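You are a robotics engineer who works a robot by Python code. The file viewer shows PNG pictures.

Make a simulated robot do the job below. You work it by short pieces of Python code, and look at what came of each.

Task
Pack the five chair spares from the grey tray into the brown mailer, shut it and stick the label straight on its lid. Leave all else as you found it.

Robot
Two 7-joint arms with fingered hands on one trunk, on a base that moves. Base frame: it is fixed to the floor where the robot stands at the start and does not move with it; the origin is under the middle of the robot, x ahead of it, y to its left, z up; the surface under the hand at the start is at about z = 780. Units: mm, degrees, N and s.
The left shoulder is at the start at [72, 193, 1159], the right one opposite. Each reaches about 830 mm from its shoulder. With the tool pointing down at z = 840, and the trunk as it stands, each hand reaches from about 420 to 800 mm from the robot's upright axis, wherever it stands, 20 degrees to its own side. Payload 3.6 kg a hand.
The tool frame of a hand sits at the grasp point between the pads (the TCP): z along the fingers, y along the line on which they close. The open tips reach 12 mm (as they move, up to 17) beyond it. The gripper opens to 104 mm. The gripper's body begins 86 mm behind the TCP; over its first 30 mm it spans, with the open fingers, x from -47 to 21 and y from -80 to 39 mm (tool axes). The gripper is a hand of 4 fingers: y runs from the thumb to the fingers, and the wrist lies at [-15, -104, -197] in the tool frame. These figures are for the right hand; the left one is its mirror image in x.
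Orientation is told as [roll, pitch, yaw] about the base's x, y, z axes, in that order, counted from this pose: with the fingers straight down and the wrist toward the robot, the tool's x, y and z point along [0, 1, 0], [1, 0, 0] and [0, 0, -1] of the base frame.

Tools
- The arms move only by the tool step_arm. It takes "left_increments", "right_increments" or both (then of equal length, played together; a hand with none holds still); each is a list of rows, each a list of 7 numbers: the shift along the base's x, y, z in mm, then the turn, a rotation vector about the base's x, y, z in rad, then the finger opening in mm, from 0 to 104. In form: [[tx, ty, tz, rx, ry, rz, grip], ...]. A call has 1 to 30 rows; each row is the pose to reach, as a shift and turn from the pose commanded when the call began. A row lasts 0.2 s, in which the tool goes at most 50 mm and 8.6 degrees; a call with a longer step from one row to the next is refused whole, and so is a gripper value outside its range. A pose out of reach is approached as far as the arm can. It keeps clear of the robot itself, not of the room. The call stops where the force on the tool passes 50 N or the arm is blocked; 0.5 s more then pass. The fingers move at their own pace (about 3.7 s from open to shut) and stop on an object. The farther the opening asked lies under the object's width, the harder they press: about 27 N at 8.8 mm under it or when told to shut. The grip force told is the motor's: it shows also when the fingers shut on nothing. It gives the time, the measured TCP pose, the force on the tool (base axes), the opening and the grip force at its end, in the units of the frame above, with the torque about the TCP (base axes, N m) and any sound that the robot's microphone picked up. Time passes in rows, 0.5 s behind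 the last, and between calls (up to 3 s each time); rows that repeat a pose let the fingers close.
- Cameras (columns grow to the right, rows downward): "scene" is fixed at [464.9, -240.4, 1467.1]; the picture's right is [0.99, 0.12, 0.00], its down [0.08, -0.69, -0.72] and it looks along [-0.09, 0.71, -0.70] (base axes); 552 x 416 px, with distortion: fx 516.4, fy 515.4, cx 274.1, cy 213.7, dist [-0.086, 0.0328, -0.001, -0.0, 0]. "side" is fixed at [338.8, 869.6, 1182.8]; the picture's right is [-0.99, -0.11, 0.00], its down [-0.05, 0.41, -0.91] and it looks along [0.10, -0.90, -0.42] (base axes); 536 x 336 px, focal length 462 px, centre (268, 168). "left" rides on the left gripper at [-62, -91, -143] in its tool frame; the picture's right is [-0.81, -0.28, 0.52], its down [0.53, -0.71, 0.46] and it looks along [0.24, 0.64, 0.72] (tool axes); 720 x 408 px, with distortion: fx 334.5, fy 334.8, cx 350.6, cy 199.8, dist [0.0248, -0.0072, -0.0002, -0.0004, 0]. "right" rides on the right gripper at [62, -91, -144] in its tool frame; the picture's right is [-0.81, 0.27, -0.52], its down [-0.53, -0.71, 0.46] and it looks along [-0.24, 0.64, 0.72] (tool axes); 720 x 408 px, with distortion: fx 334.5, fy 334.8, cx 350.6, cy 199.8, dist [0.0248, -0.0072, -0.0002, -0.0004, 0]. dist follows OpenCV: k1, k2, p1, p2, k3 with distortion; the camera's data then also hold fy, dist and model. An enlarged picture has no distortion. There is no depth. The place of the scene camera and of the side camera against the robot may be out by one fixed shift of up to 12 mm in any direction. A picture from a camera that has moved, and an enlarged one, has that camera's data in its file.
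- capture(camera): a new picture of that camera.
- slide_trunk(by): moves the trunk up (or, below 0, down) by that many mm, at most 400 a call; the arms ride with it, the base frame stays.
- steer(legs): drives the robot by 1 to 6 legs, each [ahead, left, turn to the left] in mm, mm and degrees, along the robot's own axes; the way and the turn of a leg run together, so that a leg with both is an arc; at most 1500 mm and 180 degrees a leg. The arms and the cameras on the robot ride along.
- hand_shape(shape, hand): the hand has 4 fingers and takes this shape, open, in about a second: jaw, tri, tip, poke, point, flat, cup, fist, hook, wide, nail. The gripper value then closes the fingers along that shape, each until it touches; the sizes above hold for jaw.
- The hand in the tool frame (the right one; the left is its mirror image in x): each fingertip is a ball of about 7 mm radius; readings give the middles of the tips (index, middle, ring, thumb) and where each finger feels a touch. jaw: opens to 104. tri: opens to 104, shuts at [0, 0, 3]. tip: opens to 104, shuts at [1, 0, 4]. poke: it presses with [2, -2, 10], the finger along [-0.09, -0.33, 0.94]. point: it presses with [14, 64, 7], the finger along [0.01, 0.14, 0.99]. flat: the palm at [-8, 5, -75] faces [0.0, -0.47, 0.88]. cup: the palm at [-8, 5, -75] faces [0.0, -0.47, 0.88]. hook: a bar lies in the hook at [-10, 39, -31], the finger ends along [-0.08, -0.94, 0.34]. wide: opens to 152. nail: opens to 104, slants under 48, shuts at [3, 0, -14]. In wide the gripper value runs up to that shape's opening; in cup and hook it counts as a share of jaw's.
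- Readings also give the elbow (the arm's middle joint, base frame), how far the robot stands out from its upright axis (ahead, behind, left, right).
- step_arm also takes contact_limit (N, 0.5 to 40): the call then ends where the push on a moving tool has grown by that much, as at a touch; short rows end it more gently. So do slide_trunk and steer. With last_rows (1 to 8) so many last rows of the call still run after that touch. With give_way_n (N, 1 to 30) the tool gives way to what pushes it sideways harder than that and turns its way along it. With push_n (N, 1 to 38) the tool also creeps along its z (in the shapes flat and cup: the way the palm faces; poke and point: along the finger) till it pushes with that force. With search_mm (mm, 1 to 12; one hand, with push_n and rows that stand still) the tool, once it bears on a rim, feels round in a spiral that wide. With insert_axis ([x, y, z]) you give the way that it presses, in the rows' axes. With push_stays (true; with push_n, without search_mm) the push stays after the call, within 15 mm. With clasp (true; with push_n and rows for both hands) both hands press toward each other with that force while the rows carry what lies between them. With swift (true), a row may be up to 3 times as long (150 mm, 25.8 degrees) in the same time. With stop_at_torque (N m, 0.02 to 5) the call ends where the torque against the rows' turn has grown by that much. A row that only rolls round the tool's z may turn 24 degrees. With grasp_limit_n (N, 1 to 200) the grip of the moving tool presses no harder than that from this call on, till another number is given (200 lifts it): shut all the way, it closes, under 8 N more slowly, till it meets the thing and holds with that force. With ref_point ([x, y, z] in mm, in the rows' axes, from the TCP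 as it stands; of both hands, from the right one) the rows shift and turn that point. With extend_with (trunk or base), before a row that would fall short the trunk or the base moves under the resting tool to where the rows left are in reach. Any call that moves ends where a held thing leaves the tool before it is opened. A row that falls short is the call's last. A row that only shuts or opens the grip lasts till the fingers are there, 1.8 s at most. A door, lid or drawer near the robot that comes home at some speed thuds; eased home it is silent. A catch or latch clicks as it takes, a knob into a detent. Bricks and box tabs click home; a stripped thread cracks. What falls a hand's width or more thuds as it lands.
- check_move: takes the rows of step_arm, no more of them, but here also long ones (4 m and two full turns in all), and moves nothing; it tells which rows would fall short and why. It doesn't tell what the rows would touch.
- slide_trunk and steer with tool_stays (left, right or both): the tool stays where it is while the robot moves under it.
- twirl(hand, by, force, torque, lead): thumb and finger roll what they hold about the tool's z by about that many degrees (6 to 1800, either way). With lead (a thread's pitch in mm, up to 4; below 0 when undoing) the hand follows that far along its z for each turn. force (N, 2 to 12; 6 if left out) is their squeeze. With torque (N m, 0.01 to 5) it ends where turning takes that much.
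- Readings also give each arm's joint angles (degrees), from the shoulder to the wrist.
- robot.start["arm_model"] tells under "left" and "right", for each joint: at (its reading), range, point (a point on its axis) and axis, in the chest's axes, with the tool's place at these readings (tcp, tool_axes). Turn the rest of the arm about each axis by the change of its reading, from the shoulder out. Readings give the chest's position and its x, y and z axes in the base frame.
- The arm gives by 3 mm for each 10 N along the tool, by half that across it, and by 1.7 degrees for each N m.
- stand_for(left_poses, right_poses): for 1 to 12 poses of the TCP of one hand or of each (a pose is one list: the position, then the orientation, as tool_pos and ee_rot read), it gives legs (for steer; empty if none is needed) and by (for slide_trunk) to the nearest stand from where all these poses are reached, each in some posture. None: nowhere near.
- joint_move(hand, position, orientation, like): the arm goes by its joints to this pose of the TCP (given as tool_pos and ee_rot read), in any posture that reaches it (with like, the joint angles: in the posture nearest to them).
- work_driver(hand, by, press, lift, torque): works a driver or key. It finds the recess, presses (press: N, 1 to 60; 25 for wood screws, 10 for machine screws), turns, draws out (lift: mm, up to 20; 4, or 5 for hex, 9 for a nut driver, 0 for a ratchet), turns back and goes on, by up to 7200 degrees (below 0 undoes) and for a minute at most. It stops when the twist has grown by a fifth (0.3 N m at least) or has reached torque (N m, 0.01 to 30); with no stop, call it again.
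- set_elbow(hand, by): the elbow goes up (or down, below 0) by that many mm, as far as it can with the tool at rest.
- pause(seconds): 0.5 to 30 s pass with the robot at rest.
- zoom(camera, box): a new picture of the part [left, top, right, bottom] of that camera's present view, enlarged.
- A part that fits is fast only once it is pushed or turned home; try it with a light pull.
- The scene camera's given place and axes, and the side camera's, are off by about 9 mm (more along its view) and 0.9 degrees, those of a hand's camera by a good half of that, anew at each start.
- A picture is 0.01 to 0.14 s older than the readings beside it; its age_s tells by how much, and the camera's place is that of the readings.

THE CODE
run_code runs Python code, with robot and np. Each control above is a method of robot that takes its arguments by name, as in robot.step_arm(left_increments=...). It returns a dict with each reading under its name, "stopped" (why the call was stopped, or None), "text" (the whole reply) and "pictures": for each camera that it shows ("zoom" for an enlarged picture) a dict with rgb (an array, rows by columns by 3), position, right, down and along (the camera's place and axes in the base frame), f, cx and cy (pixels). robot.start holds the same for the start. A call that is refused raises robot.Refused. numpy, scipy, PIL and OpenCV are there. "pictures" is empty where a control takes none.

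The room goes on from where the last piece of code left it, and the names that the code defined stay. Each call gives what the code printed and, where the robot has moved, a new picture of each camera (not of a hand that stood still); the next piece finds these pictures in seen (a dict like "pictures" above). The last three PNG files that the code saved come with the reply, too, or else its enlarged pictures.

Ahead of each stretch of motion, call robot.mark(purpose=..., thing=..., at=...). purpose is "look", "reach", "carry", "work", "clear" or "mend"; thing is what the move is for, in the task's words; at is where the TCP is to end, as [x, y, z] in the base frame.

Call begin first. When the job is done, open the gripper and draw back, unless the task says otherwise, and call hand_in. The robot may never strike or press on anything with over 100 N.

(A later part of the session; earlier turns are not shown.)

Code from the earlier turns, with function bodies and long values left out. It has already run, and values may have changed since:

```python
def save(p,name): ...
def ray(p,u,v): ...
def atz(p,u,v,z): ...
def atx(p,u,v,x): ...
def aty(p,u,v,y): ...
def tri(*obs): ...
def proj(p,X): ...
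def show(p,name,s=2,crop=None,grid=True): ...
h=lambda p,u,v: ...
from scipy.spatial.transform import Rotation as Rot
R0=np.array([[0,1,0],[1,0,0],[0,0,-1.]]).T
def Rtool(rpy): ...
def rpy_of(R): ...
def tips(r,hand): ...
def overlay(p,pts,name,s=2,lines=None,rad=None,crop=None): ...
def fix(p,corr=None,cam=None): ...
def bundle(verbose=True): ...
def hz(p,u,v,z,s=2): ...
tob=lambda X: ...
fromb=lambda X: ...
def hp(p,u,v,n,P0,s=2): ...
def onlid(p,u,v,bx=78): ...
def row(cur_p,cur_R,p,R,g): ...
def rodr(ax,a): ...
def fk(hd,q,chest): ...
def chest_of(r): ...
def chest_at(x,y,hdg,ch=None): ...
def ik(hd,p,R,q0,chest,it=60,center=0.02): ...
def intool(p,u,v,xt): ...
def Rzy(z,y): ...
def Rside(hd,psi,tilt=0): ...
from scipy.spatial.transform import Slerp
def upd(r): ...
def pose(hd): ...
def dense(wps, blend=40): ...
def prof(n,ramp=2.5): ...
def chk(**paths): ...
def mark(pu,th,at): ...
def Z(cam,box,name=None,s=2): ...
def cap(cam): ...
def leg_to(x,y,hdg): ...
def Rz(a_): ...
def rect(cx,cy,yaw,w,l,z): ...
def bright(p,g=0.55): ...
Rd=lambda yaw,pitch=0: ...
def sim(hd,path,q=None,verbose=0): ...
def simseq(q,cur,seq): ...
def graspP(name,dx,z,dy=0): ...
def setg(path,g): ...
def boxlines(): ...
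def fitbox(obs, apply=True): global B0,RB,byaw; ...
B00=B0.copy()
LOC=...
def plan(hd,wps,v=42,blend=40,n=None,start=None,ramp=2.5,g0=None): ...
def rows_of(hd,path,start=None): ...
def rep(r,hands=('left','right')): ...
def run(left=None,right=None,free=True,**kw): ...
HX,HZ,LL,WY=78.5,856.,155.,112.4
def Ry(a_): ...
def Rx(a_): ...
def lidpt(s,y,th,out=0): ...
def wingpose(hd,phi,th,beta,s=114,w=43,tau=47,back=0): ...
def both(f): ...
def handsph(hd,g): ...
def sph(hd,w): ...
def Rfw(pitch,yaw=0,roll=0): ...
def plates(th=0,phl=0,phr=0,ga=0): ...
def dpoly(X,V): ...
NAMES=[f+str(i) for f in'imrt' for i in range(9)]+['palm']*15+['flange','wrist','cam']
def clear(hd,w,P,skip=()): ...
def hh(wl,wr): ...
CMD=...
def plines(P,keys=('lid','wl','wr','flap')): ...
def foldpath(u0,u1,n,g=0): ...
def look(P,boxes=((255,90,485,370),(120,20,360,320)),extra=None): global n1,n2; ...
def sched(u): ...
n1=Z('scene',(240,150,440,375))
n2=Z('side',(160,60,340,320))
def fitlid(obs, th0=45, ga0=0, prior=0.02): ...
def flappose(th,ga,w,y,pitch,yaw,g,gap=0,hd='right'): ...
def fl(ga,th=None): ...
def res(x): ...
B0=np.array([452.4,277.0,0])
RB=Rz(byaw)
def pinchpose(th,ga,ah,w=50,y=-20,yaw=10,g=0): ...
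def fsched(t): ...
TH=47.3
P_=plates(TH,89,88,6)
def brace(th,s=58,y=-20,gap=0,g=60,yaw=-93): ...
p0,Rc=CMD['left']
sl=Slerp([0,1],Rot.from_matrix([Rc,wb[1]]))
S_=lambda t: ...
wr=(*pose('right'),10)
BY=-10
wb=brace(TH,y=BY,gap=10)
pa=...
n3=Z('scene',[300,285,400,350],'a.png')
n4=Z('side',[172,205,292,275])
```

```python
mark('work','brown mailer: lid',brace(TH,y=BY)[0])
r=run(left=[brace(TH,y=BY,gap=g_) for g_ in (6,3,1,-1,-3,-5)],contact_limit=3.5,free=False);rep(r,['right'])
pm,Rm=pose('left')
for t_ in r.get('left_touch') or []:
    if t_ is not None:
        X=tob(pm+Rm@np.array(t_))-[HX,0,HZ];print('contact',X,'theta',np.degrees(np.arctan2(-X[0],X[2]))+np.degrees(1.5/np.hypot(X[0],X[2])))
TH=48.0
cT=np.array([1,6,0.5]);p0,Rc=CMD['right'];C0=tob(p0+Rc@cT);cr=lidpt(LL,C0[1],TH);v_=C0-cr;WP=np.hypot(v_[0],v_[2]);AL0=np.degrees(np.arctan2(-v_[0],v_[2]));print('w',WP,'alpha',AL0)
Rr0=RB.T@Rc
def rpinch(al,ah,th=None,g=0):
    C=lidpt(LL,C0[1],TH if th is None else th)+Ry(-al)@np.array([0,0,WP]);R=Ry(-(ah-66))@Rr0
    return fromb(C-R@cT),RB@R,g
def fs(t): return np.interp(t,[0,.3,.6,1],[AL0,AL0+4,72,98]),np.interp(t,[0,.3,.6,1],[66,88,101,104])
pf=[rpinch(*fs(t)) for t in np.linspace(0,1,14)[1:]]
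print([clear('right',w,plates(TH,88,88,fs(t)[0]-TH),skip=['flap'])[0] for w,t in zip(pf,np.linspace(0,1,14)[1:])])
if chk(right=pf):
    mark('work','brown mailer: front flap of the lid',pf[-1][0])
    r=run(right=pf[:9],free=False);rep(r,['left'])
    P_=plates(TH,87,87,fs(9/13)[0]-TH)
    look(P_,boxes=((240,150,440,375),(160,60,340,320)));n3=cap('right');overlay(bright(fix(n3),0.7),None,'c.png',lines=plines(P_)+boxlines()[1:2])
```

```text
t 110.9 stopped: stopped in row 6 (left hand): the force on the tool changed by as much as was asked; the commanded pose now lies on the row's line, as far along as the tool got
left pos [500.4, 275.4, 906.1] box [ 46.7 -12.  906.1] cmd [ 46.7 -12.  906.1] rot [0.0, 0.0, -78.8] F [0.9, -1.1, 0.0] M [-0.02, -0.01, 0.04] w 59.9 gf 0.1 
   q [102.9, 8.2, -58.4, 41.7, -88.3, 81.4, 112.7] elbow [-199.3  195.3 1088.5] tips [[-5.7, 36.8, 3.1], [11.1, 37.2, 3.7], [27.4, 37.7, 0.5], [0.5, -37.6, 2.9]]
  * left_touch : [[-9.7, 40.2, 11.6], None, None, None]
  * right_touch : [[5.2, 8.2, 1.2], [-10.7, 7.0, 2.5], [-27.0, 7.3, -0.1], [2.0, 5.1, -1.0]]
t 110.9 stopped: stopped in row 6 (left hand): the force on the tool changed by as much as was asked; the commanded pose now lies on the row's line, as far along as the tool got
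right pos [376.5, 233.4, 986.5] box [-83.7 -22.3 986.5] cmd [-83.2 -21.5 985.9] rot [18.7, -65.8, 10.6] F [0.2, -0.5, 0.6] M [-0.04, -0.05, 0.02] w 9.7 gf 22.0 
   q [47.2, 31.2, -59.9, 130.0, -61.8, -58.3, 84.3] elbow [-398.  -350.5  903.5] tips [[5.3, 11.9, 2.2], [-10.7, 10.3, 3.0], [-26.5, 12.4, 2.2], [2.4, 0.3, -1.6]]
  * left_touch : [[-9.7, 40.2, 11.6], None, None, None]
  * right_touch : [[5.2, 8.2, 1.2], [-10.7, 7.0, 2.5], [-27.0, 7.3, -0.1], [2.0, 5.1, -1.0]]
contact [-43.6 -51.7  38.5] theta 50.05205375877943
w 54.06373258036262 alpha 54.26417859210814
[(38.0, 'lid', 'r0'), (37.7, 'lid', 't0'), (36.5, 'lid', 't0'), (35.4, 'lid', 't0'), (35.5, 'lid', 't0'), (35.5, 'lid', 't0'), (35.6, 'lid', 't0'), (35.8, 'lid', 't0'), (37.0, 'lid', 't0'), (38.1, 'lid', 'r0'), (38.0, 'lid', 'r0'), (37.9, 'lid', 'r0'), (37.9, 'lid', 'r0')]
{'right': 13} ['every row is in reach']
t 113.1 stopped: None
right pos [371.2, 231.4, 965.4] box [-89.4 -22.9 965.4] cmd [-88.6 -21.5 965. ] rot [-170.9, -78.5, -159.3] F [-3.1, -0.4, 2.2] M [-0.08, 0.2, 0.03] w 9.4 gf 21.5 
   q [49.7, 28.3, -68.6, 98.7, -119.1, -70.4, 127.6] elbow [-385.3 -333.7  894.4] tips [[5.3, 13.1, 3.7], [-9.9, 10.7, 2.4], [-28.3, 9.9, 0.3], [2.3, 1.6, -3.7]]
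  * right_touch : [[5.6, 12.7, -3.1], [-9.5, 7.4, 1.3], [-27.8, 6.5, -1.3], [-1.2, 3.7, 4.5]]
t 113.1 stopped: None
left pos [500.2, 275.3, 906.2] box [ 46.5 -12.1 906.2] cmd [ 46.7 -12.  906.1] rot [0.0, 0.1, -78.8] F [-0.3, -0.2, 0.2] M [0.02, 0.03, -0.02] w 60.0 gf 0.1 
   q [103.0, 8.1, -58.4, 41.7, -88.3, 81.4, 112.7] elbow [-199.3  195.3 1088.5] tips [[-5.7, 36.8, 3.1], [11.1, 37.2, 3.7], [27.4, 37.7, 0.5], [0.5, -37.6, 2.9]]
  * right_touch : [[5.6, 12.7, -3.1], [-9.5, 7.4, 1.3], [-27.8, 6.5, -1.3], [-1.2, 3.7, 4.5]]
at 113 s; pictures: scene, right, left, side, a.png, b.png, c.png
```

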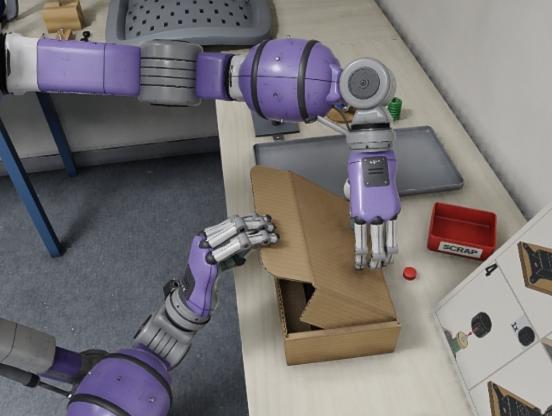

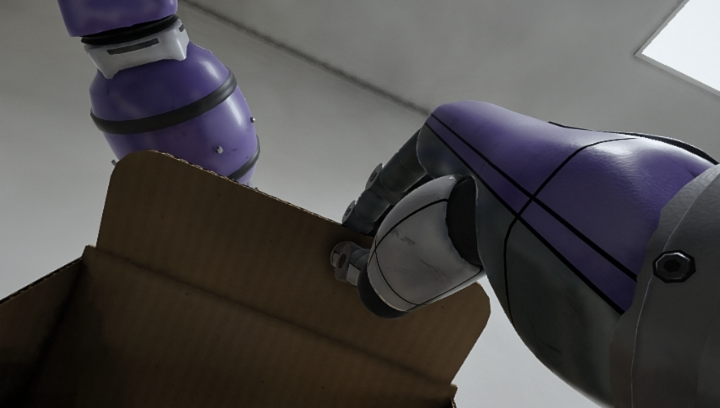

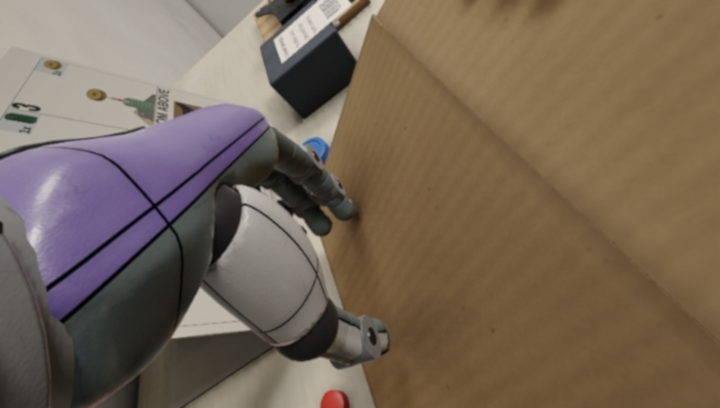

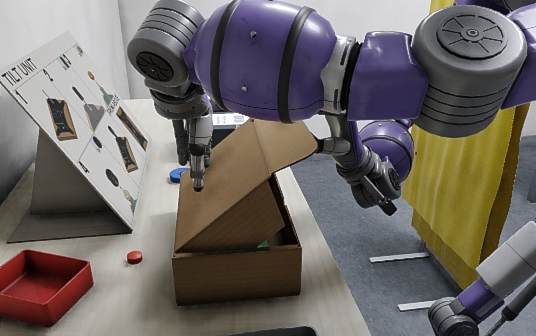

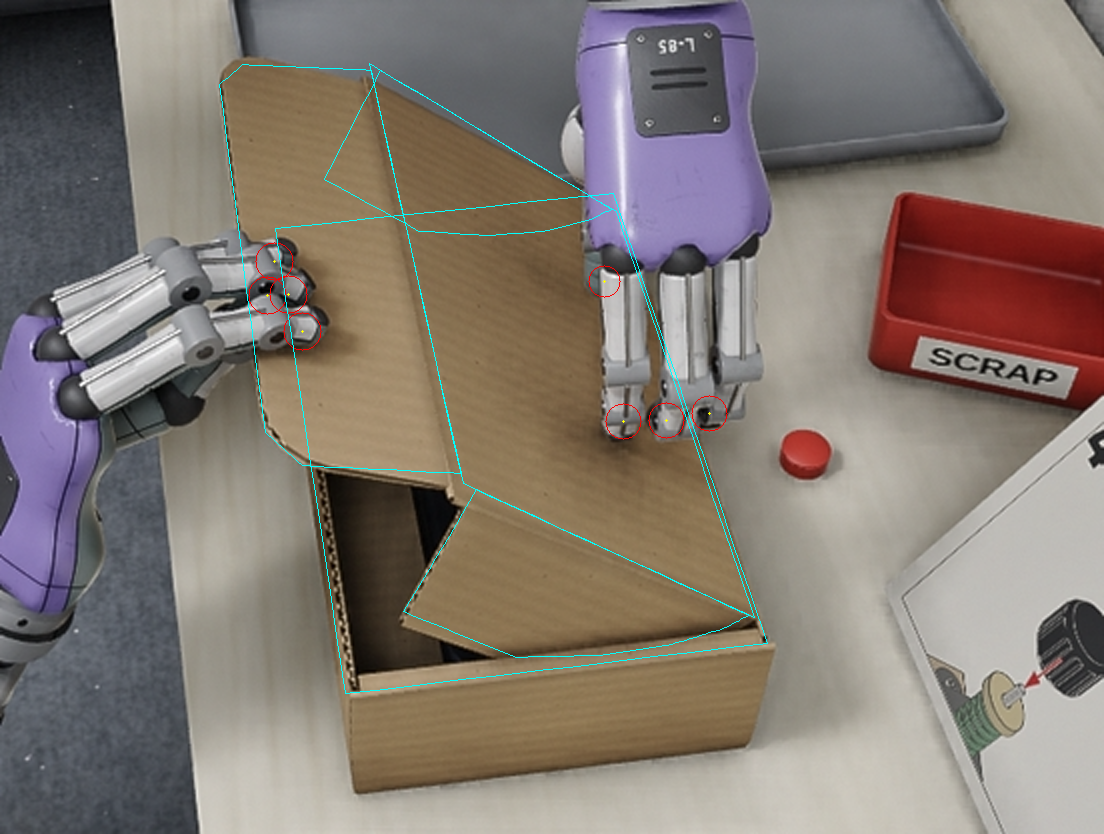

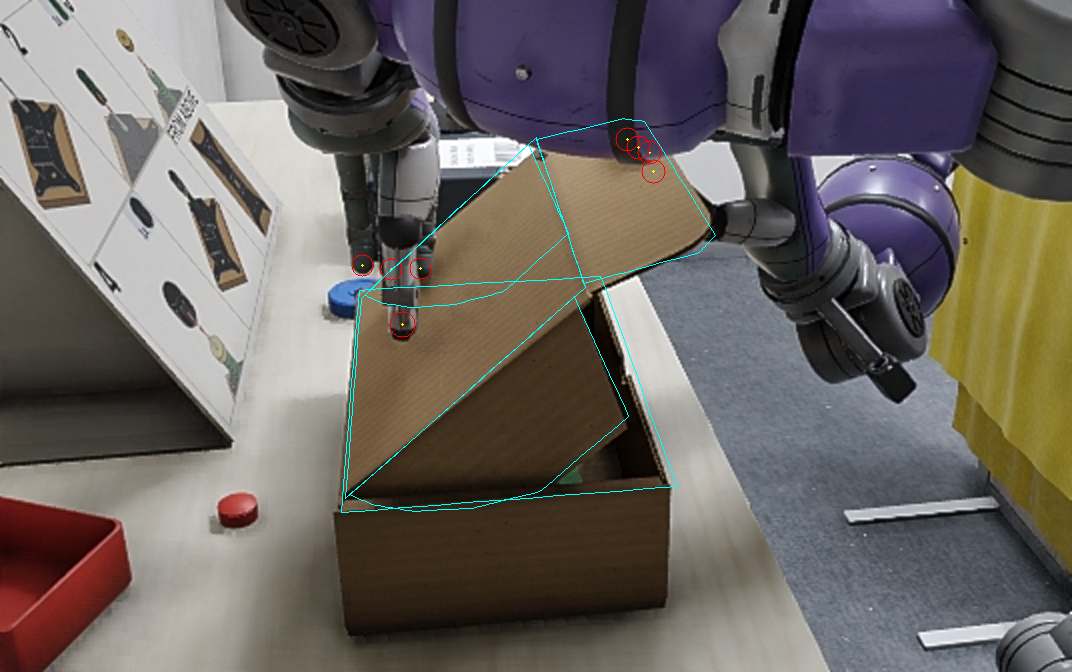

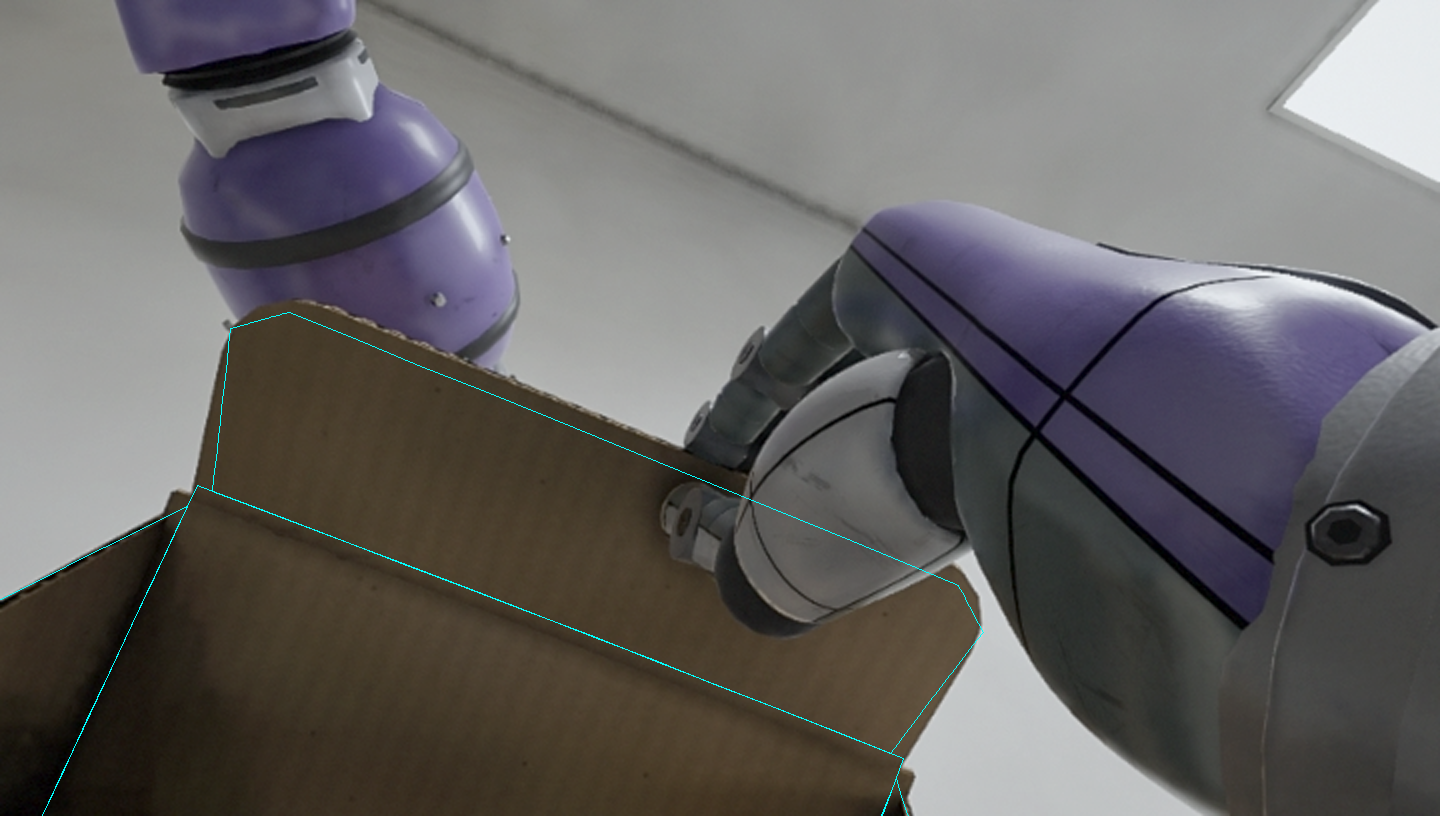

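```python
fitbox([(LOC['FRt'],h(n1,348,693)),(LOC['FRb'],h(n1,356,793)),(LOC['BRb'],h(n1,748,747)),(LOC['BRt'],h(n1,774,644)),(LOC['BLt'],h(n2,333,511)),(LOC['FLb'],h(n2,666,606))])
TH,_=fitlid([(0,WY,h(n1,362,77)),(0,-WY,h(n1,450,495)),(0,WY,h(n2,591,295))])
mark('work','brown mailer: lid',brace(TH,s=30,y=BY)[0])
pa=[brace(TH,s=s_,y=BY,gap=g_) for s_,g_ in [(52,4),(40,5),(31,3)]]
pb=[brace(TH,s=30,y=BY,gap=g_) for g_ in (1,-1,-3,-5,-7)]
if chk(left=pa+pb):
    r=run(left=pa+pb,contact_limit=9,free=False);rep(r,['right'])
    print('gap',(tob(r['left_tool_pos'])-tob(brace(TH,s=30,y=BY)[0]))@Ry(-TH)[:,0])
```

```text
box [455.  275.6  14.1] res [ 1.2 -0.4 -0.6  0.3 -0.9  0.1  0.4  0.6  1.   0.7 -0.9  0.5]
theta,gamma [51.2  0. ] res [ 0.7 -0.3  1.2  0.8 -0.5  1.9  0. ]
{'left': 8} ['left hand would fall short: row 3, 4 (row 3: the arm is stretched; short by 4.0 mm and 0.0 degrees; another posture of the arm reaches the last pose; with extend_with the robot looks for a place from which the rows are in reach)']
at 113 s; pictures: scene, side
```

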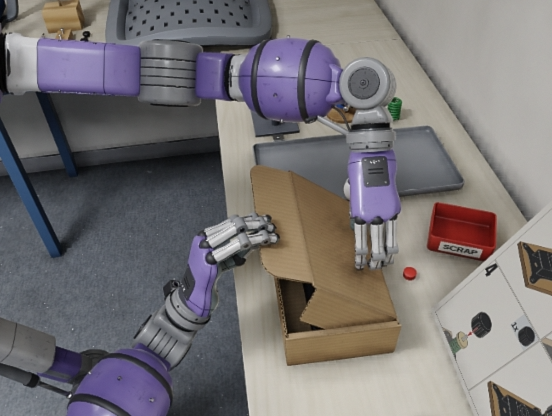

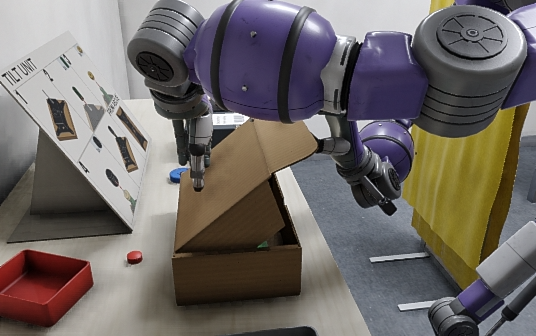

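```python
def brace(th,s=30,y=-10,gap=0,g=60,yaw=-93.5,lean=10):
    R=Ry(-lean)@Rz(yaw)@R0;n=Ry(-th)[:,0];C=lidpt(s,y,th);S=handsph('left',g);Xs=S[:,:3]@R.T
    p=C-(Xs[0]+Xs[27])/2;dmin=((p+Xs[:36]-C)@n-S[:36,3]-1.5).min()
    return fromb(p+n*(gap-dmin)),RB@R,g
pa=[brace(TH,s=s_,gap=g_,lean=l_) for s_,g_,l_ in [(52,4,3),(40,5,7),(31,3,10)]]
pb=[brace(TH,gap=g_) for g_ in (1,-1,-3,-5,-7)]
if chk(left=pa+pb):
    r=run(left=pa+pb,contact_limit=9,free=False);rep(r,['right'])
    print('gap',(tob(r['left_tool_pos'])-tob(brace(TH)[0]))@Ry(-TH)[:,0])
```

```text
{'left': 8} ['every row is in reach']
t 115.7 stopped: None
left pos [519.5, 280.9, 887.8] box [ 63.8 -10.5 887.8] cmd [ 61.5 -11.2 883.4] rot [10.5, 0.1, -79.1] F [4.5, 2.1, 5.7] M [-0.22, -0.08, 0.16] w 58.9 gf 0.1 
   q [99.1, 11.7, -59.3, 50.0, -92.4, 71.8, 110.4] elbow [-211.3  218.3 1069.1] tips [[-5.9, 36.2, 3.5], [11.1, 37.2, 3.7], [27.4, 37.7, 0.5], [0.5, -37.6, 2.9]]
  * left_touch : [[-7.7, 39.0, 12.2], None, None, None]
  * right_touch : [[4.8, 11.7, -3.0], [-9.5, 7.1, 0.9], None, [-1.9, 3.4, 3.7]]
t 115.7 stopped: None
right pos [372.0, 231.6, 964.8] box [-91.2 -22.5 964.8] cmd [-91.3 -21.  965. ] rot [-173.3, -78.8, -157.0] F [-1.5, 0.2, 0.1] M [-0.06, 0.22, 0.01] w 10.2 gf 21.5 
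   q [49.6, 28.1, -68.5, 98.8, -118.8, -70.4, 127.6] elbow [-391.4 -333.7  891.2] tips [[3.6, 13.8, 3.9], [-9.9, 10.7, 2.4], [-27.3, 12.2, 2.2], [1.3, 0.9, -2.8]]
  * left_touch : [[-7.7, 39.0, 12.2], None, None, None]
  * right_touch : [[4.8, 11.7, -3.0], [-9.5, 7.1, 0.9], None, [-1.9, 3.4, 3.7]]
gap -2.1026284543757
at 116 s; pictures: scene, left, side
```

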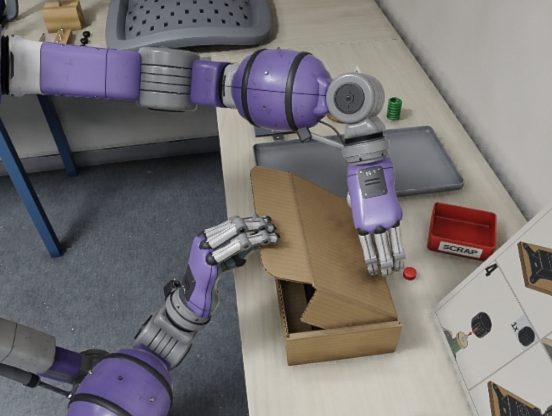

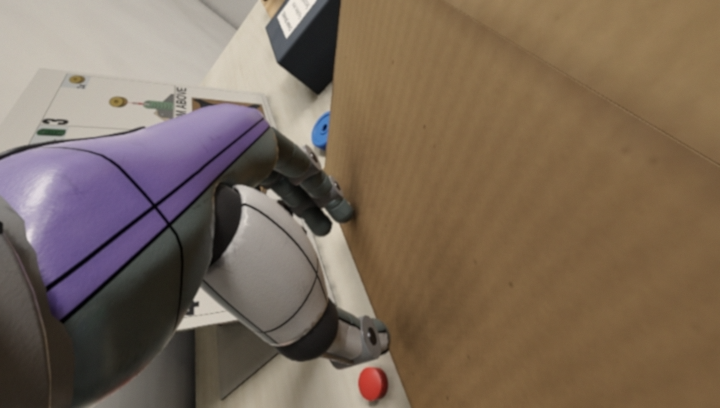

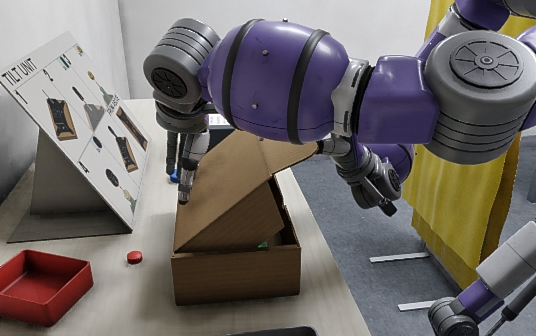

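```python
TH=51.6
p0,Rc=CMD['right'];C0=tob(p0+Rc@cT);cr=lidpt(LL,C0[1],TH);v_=C0-cr;WP=np.hypot(v_[0],v_[2]);AL0=np.degrees(np.arctan2(-v_[0],v_[2]));print('w',WP,'alpha',AL0)
AH0=fs(9/13)[1];Rr0=Ry(AH0-66)@RB.T@Rc
pf=[rpinch(AL0+(110-AL0)*t,AH0+(103-AH0)*t) for t in prof(8,1.5)]
print([clear('right',w,plates(TH,88,88,60),skip=['flap'])[0] for w in pf])
if chk(right=pf):
    mark('work','brown mailer: front flap of the lid',pf[-1][0])
    r=run(right=pf,free=False,grasp_limit_n=13);rep(r,['left'])
    P_=plates(TH,87,87,110-TH)
    look(P_,boxes=((240,150,440,375),(160,100,360,320)));n3=cap('right');overlay(bright(fix(n3),0.7),None,'c.png',lines=plines(P_)+boxlines()[1:2])
```

```text
w 52.719462080911846 alpha 69.25024736984525
[(34.0, 'lid', 't0'), (35.5, 'lid', 't0'), (36.6, 'lid', 'r0'), (36.5, 'lid', 'r0'), (36.5, 'lid', 'r0'), (36.5, 'lid', 'r0'), (36.7, 'lid', 'r0'), (36.7, 'lid', 'r0')]
{'right': 8} ['every row is in reach']
t 117.8 stopped: None
right pos [366.1, 232.2, 929.7] box [-96.8 -20.5 929.7] cmd [-91.4 -21.  928.3] rot [-172.5, -77.0, -157.9] F [-10.0, -1.0, 3.7] M [-0.02, -0.02, 0.05] w 10.1 gf 12.9 
   q [49.4, 25.5, -70.5, 89.6, -123.1, -76.6, 132.8] elbow [-390.6 -317.2  888.9] tips [[5.6, 13.3, 3.3], [-10.4, 11.9, 4.5], [-27.3, 11.0, 2.4], [2.0, 1.2, -2.0]]
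  * left_touch : [[-10.1, 40.7, 12.0], None, None, None]
  * right_touch : [[7.7, 10.9, -1.4], [-10.3, 6.6, 0.3], [-26.7, 6.5, -0.7], [0.6, 4.7, 2.4]]
t 117.8 stopped: None
left pos [519.5, 280.0, 888.9] box [ 63.6 -11.4 888.9] cmd [ 61.5 -11.2 883.4] rot [10.6, 0.1, -78.9] F [5.1, -0.1, 5.9] M [-0.28, -0.07, 0.23] w 60.0 gf 0.0 
   q [99.1, 11.7, -59.2, 50.1, -92.4, 71.6, 110.6] elbow [-212.8  217.2 1064.7] tips [[-5.9, 37.1, 4.4], [11.1, 37.2, 3.7], [27.4, 37.7, 0.5], [0.5, -37.6, 2.9]]
  * left_touch : [[-10.1, 40.7, 12.0], None, None, None]
  * right_touch : [[7.7, 10.9, -1.4], [-10.3, 6.6, 0.3], [-26.7, 6.5, -0.7], [0.6, 4.7, 2.4]]
at 118 s; pictures: scene, right, side, a.png, b.png, c.png
```

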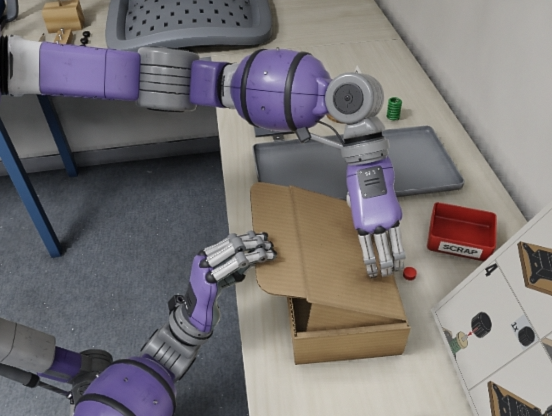

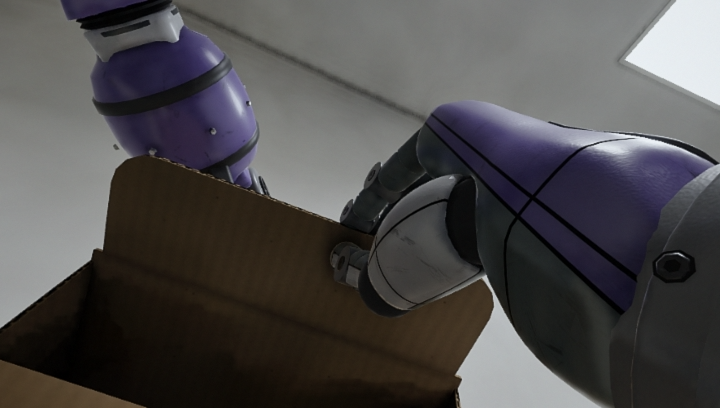

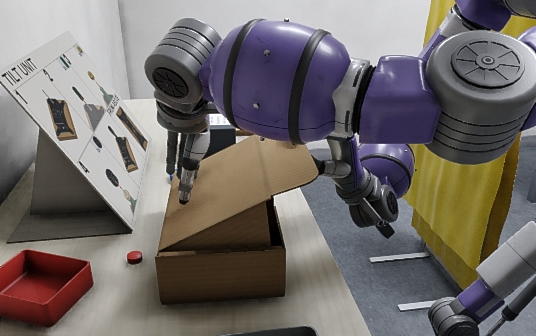

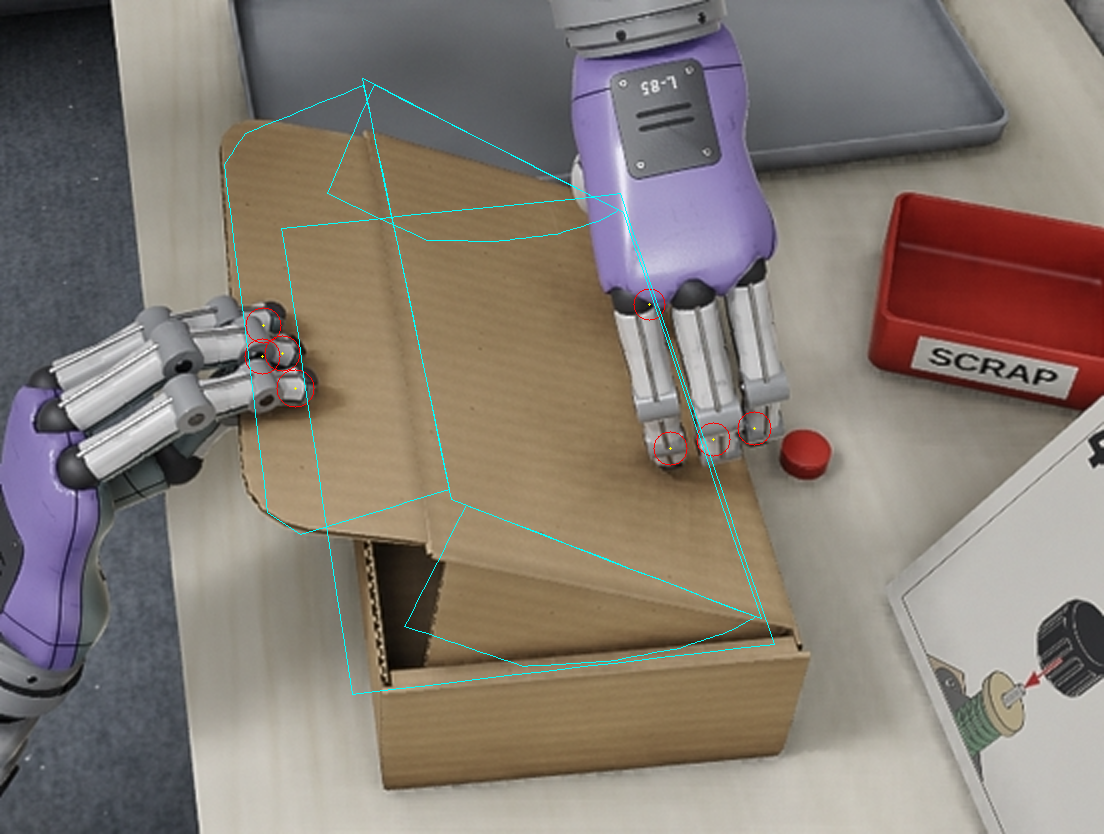

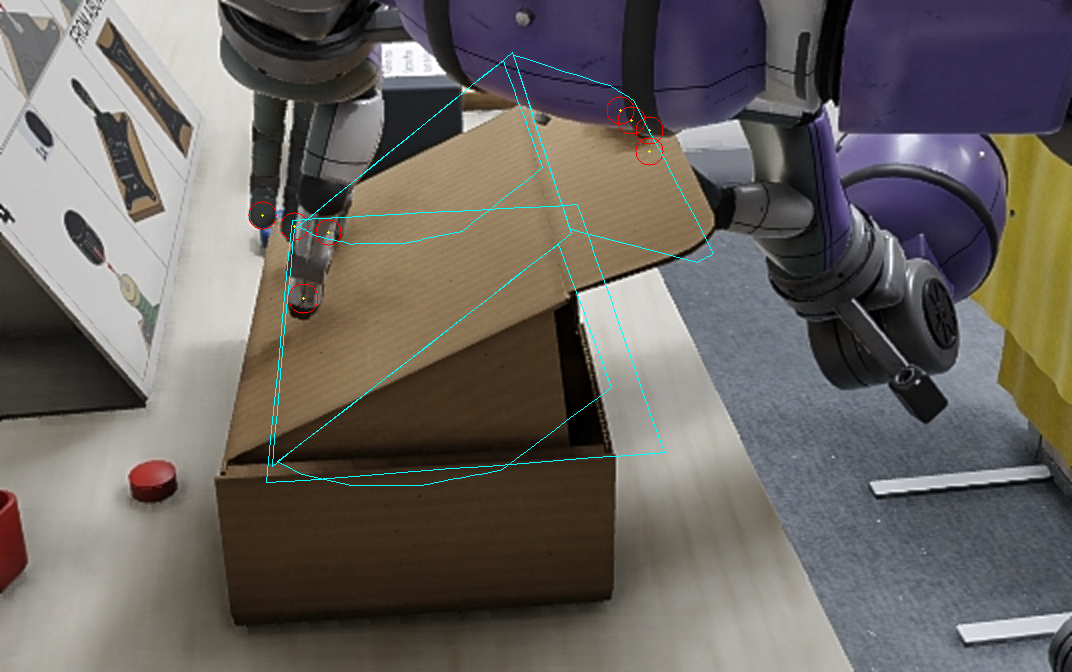

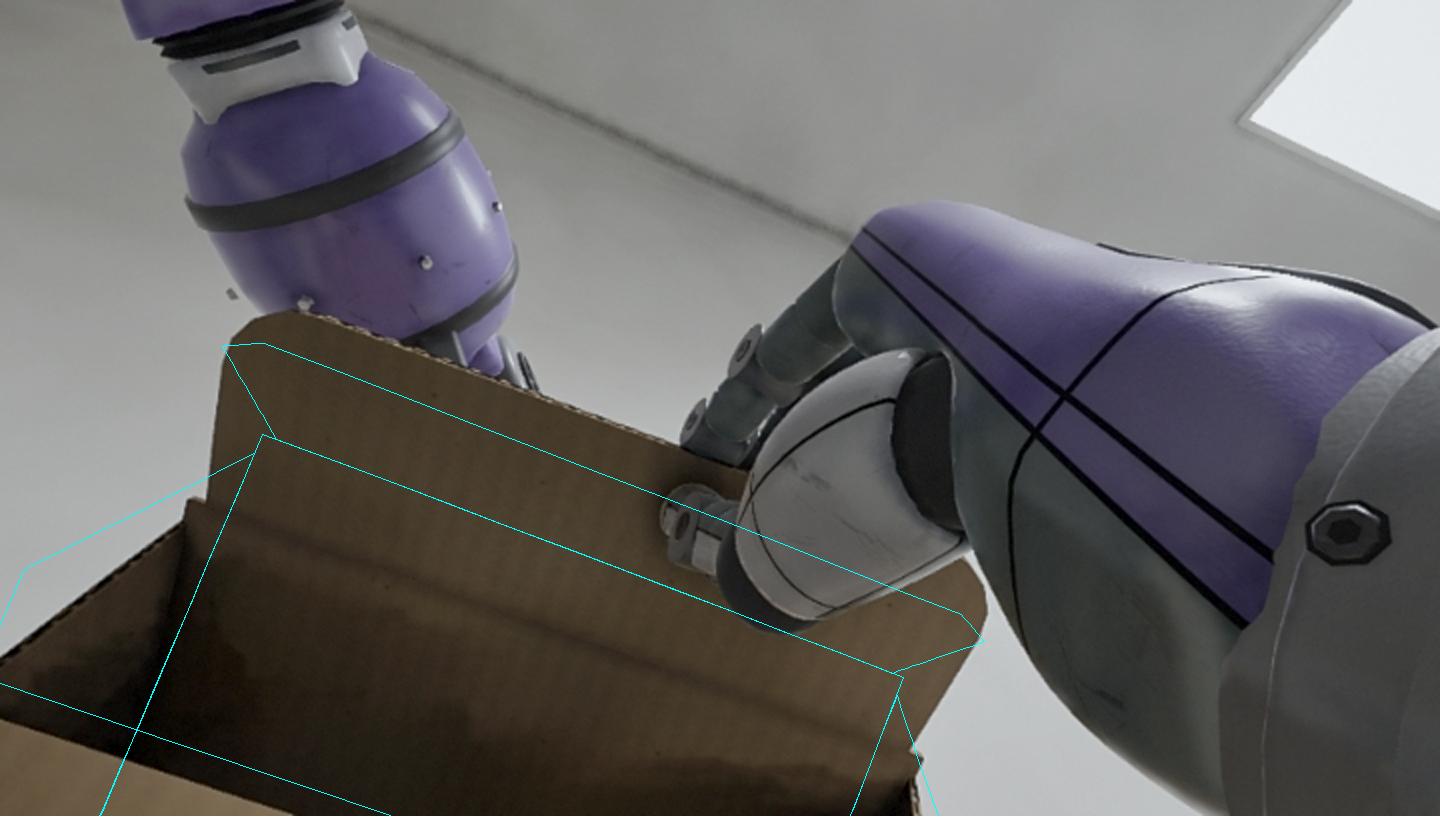

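```python
fitbox([(LOC['FRt'],h(n1,382,689)),(LOC['FRb'],h(n1,386,789)),(LOC['BRb'],h(n1,780,754)),(LOC['BRt'],h(n1,809,652)),(LOC['BLt'],h(n2,215,478)),(LOC['FLb'],h(n2,611,598)),(LOC['FLt'],h(n2,615,453))])
TH,_=fitlid([(0,WY,h(n1,366,131)),(0,-WY,h(n1,429,549)),(0,WY,h(n2,573,295))],th0=65)
pm,Rm=pose('right');C0=tob(pm+Rm@cT);v_=C0-lidpt(LL,C0[1],TH);WP=np.hypot(v_[0],v_[2]);AL0=np.degrees(np.arctan2(-v_[0],v_[2]));print('w',WP,'alpha',AL0,'y',C0[1],'moved from start',(B0-B00)@RB)
Bnow=B0.copy();THnow=TH
AH0=103;Rr0=Ry(AH0-66)@RB.T@CMD['right'][1]
B0=Bnow-RB[:,0]*24
wr=rpinch(77,113,th=52.5)
def hook(gap=0,z=845,y=-18,g=60,yaw=-94,lean=22):
    R=Ry(-lean)@Rz(yaw)@R0;S=handsph('left',g);Xs=S[:,:3]@R.T
    p=np.array([100,y,z])-(Xs[0]+Xs[27])/2;V=plates()['back']+[0,0,1]
    for _ in range(4): p[0]+=gap-(dpoly(p+Xs[:36],V)-S[:36,3]-1.5).min()
    return fromb(p),RB@R,g
wh=hook(gap=7);print(tob(wh[0]))
X,rr=sph('left',hook());dd=dpoly(X,plates()['back']+[0,0,1])-rr-1.5;print([(NAMES[i],round(dd[i],1)) for i in np.argsort(dd)[:8]])
pl0,Rl0=CMD['left'];slL=Slerp([0,1],Rot.from_matrix([Rl0,wh[1]]))
PA={'right':plan('right',[wr],n=7,ramp=2),'left':plan('left',[(pl0+[0,0,24]+RB[:,0]*10,slL(0.6).as_matrix(),60),(wh[0]+[0,0,42],wh[1],60)],n=7,blend=8,ramp=1)}
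PB=plan('left',[wh],start=PA['left'][-1][:2],n=4)
pf=[rpinch(al,113,th=52.5) for al in (90,105,119)]
print([clear('right',w,plates(52.5,88,88,60),skip=['flap']) for w in pf])
chk(left=PA['left']+PB[1:],right=PA['right']+pf);sim('left',PA['left']+PB,verbose=3);sim('right',PA['right']+pf,verbose=3);
```

```text
box [471.4 277.   12.2] res [ 0.8 -0.3 -0.5  0.5 -0.4  0.4  0.7  0.6  0.8  0.6 -0.3  0.4  0.   1.2]
theta,gamma [64.3  0. ] res [ 0.2 -0.3  1.7  1.5 -2.7  1.7  0. ]
w 53.80610232330023 alpha 76.57404077687805 y -20.587501399201425 moved from start [12.2 -2.1  0. ]
[109.2 -19.2 849. ]
[('i4', np.float64(0.0)), ('i3', np.float64(0.3)), ('i2', np.float64(2.6)), ('i5', np.float64(4.0)), ('i1', np.float64(4.8)), ('i0', np.float64(7.0)), ('i6', np.float64(10.1)), ('t3', np.float64(10.9))]
[[(19.0, 'table', 'wrist'), (36.9, 'lid', 't0')], [(17.4, 'table', 'flange'), (35.9, 'front', 't5')], [(6.7, 'table', 'flange'), (25.0, 'front', 't5')]]
{'left': 10, 'right': 10} ['every row is in reach']
    [ 71.  -7. 887.] [ 99.  12. -60.  50. -92.  72. 110.] 0 elbow [-214.  212. 1069.] wrist [  51.   96. 1085.]
    [ 83.  -8. 905.] [100.  14. -61.  55. -93.  68. 109.] 0 elbow [-215.  224. 1073.] wrist [  43.   95. 1100.]
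    [109. -19. 891.] [101.  10. -62.  46. -93.  63. 101.] 0 elbow [-210.  199. 1075.] wrist [  56.   84. 1082.]
    [109. -19. 854.] [ 98.   8. -64.  42. -91.  60.  97.] 0 elbow [-213.  191. 1062.] wrist [  56.   84. 1046.]
    [109. -19. 849.] [ 98.   8. -64.  41. -91.  59.  96.] 0 elbow [-213.  189. 1060.] wrist [  56.   84. 1040.]
    [-84. -22. 930.] [  51.   25.  -72.   88. -122.  -78.  133.] 0 elbow [-365. -327.  889.] wrist [-238.  -90.  783.]
    [-90. -22. 945.] [  55.   25.  -77.   87. -123.  -83.  131.] 0 elbow [-349. -328.  898.] wrist [-230.  -90.  785.]
    [-95. -21. 957.] [  58.   26.  -80.   86. -123.  -86.  130.] 0 elbow [-336. -328.  905.] wrist [-223.  -90.  787.]
    [-89. -21. 919.] [  59.   22.  -83.   75. -123.  -93.  135.] 0 elbow [-334. -308.  899.] wrist [-218.  -90.  748.]
at 118 s; pictures: scene, side
```

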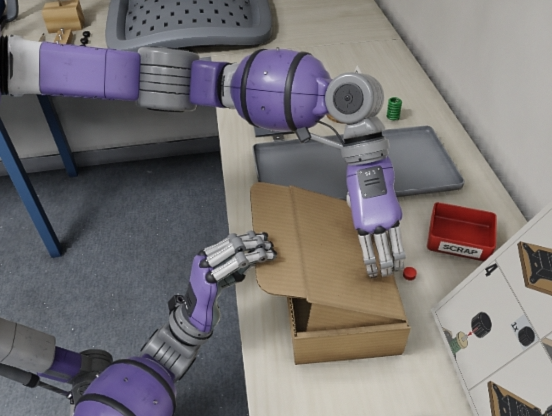

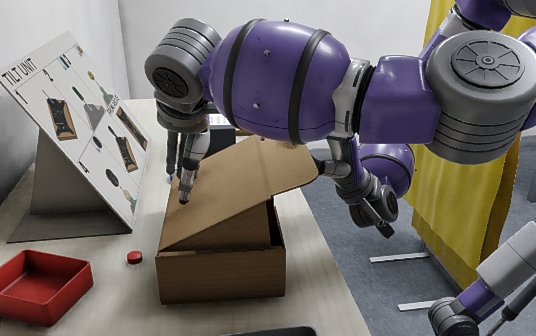

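```python
def hook(gap=0,z=848,y=-18,g=60,yaw=-85.5,lean=13):
    R=Ry(-lean)@Rz(yaw)@R0;S=handsph('left',g);Xs=S[:,:3]@R.T
    p=np.array([100,y,z])-(Xs[0]+Xs[27])/2;V=plates()['back']+[0,0,1]
    for _ in range(4): p[0]+=gap-(dpoly(p+Xs[:36],V)-S[:36,3]-1.5).min()
    return fromb(p),RB@R,g
X,rr=sph('left',hook());dd=dpoly(X,plates()['back']+[0,0,1])-rr-1.5;print([(NAMES[i],round(float(dd[i]),1)) for i in np.argsort(dd)[:8]])
wh=hook(gap=6);wr=rpinch(76,111,th=52.5);slL=Slerp([0,1],Rot.from_matrix([Rl0,wh[1]]))
PA={'right':plan('right',[(CMD['right'][0]-RB[:,0]*7+[0,0,2],CMD['right'][1],0),wr],n=8,ramp=2,blend=4),'left':plan('left',[(pl0+[0,0,22]+RB[:,0]*8,slL(0.6).as_matrix(),60),(wh[0]+[0,0,45],wh[1],60)],n=8,blend=8,ramp=1)}
PB=plan('left',[wh],start=PA['left'][-1][:2],n=3)
if chk(left=PA['left']+PB,right=PA['right']+[rpinch(al,111,th=52.5) for al in (90,105,119)]):
    mark('mend','brown mailer',wr[0])
    r=run(**PA,grasp_limit_n=24,free=False)
    P_=plates(52.5,88,88,23.5)
    look(P_,boxes=((240,150,440,375),(160,100,360,320)));n3=cap('right');overlay(bright(fix(n3),0.7),None,'c.png',lines=plines(P_)+boxlines()[1:2])
```

```text
[('t1', 0.0), ('t2', 0.0), ('i2', 0.2), ('i3', 0.5), ('i1', 1.6), ('t0', 1.8), ('i0', 2.9), ('t3', 4.0)]
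{'left': 11, 'right': 11} ['every row is in reach']
t 120.7 stopped: None
left pos [548.3, 275.8, 895.3] box [ 98.9 -17.4 895.3] cmd [ 99.3 -18.8 896.8] rot [13.1, -1.0, -73.5] F [-0.5, -0.3, -0.3] M [-0.01, 0.03, -0.04] w 59.2 gf 0.0 
   q [100.9, 8.6, -59.1, 44.9, -94.5, 67.0, 112.4] elbow [-206.4  196.6 1075.6] tips [[-5.6, 36.9, 4.5], [11.1, 37.2, 3.7], [27.4, 37.7, 0.5], [0.5, -37.6, 2.9]]
right pos [358.7, 230.9, 957.8] box [-95.9 -21.2 957.8] cmd [-94.7 -21.4 957.7] rot [-167.5, -69.8, -162.7] F [0.2, 0.7, 0.3] M [-0.1, 0.33, -0.05] w 9.3 gf 24.2 
   q [51.3, 25.7, -70.8, 90.2, -127.6, -79.0, 131.6] elbow [-363.3 -328.7  892.7] tips [[1.7, 12.7, 3.1], [-11.8, 10.5, 3.1], [-28.1, 9.8, 2.5], [0.0, 0.6, -2.8]]
  * right_touch : [[1.0, 12.9, -3.9], [-11.0, 7.7, 1.6], [-26.4, 5.9, -0.4], [-3.6, 2.0, 4.1]]
at 121 s; pictures: scene, right, left, side, a.png, b.png, c.png
```

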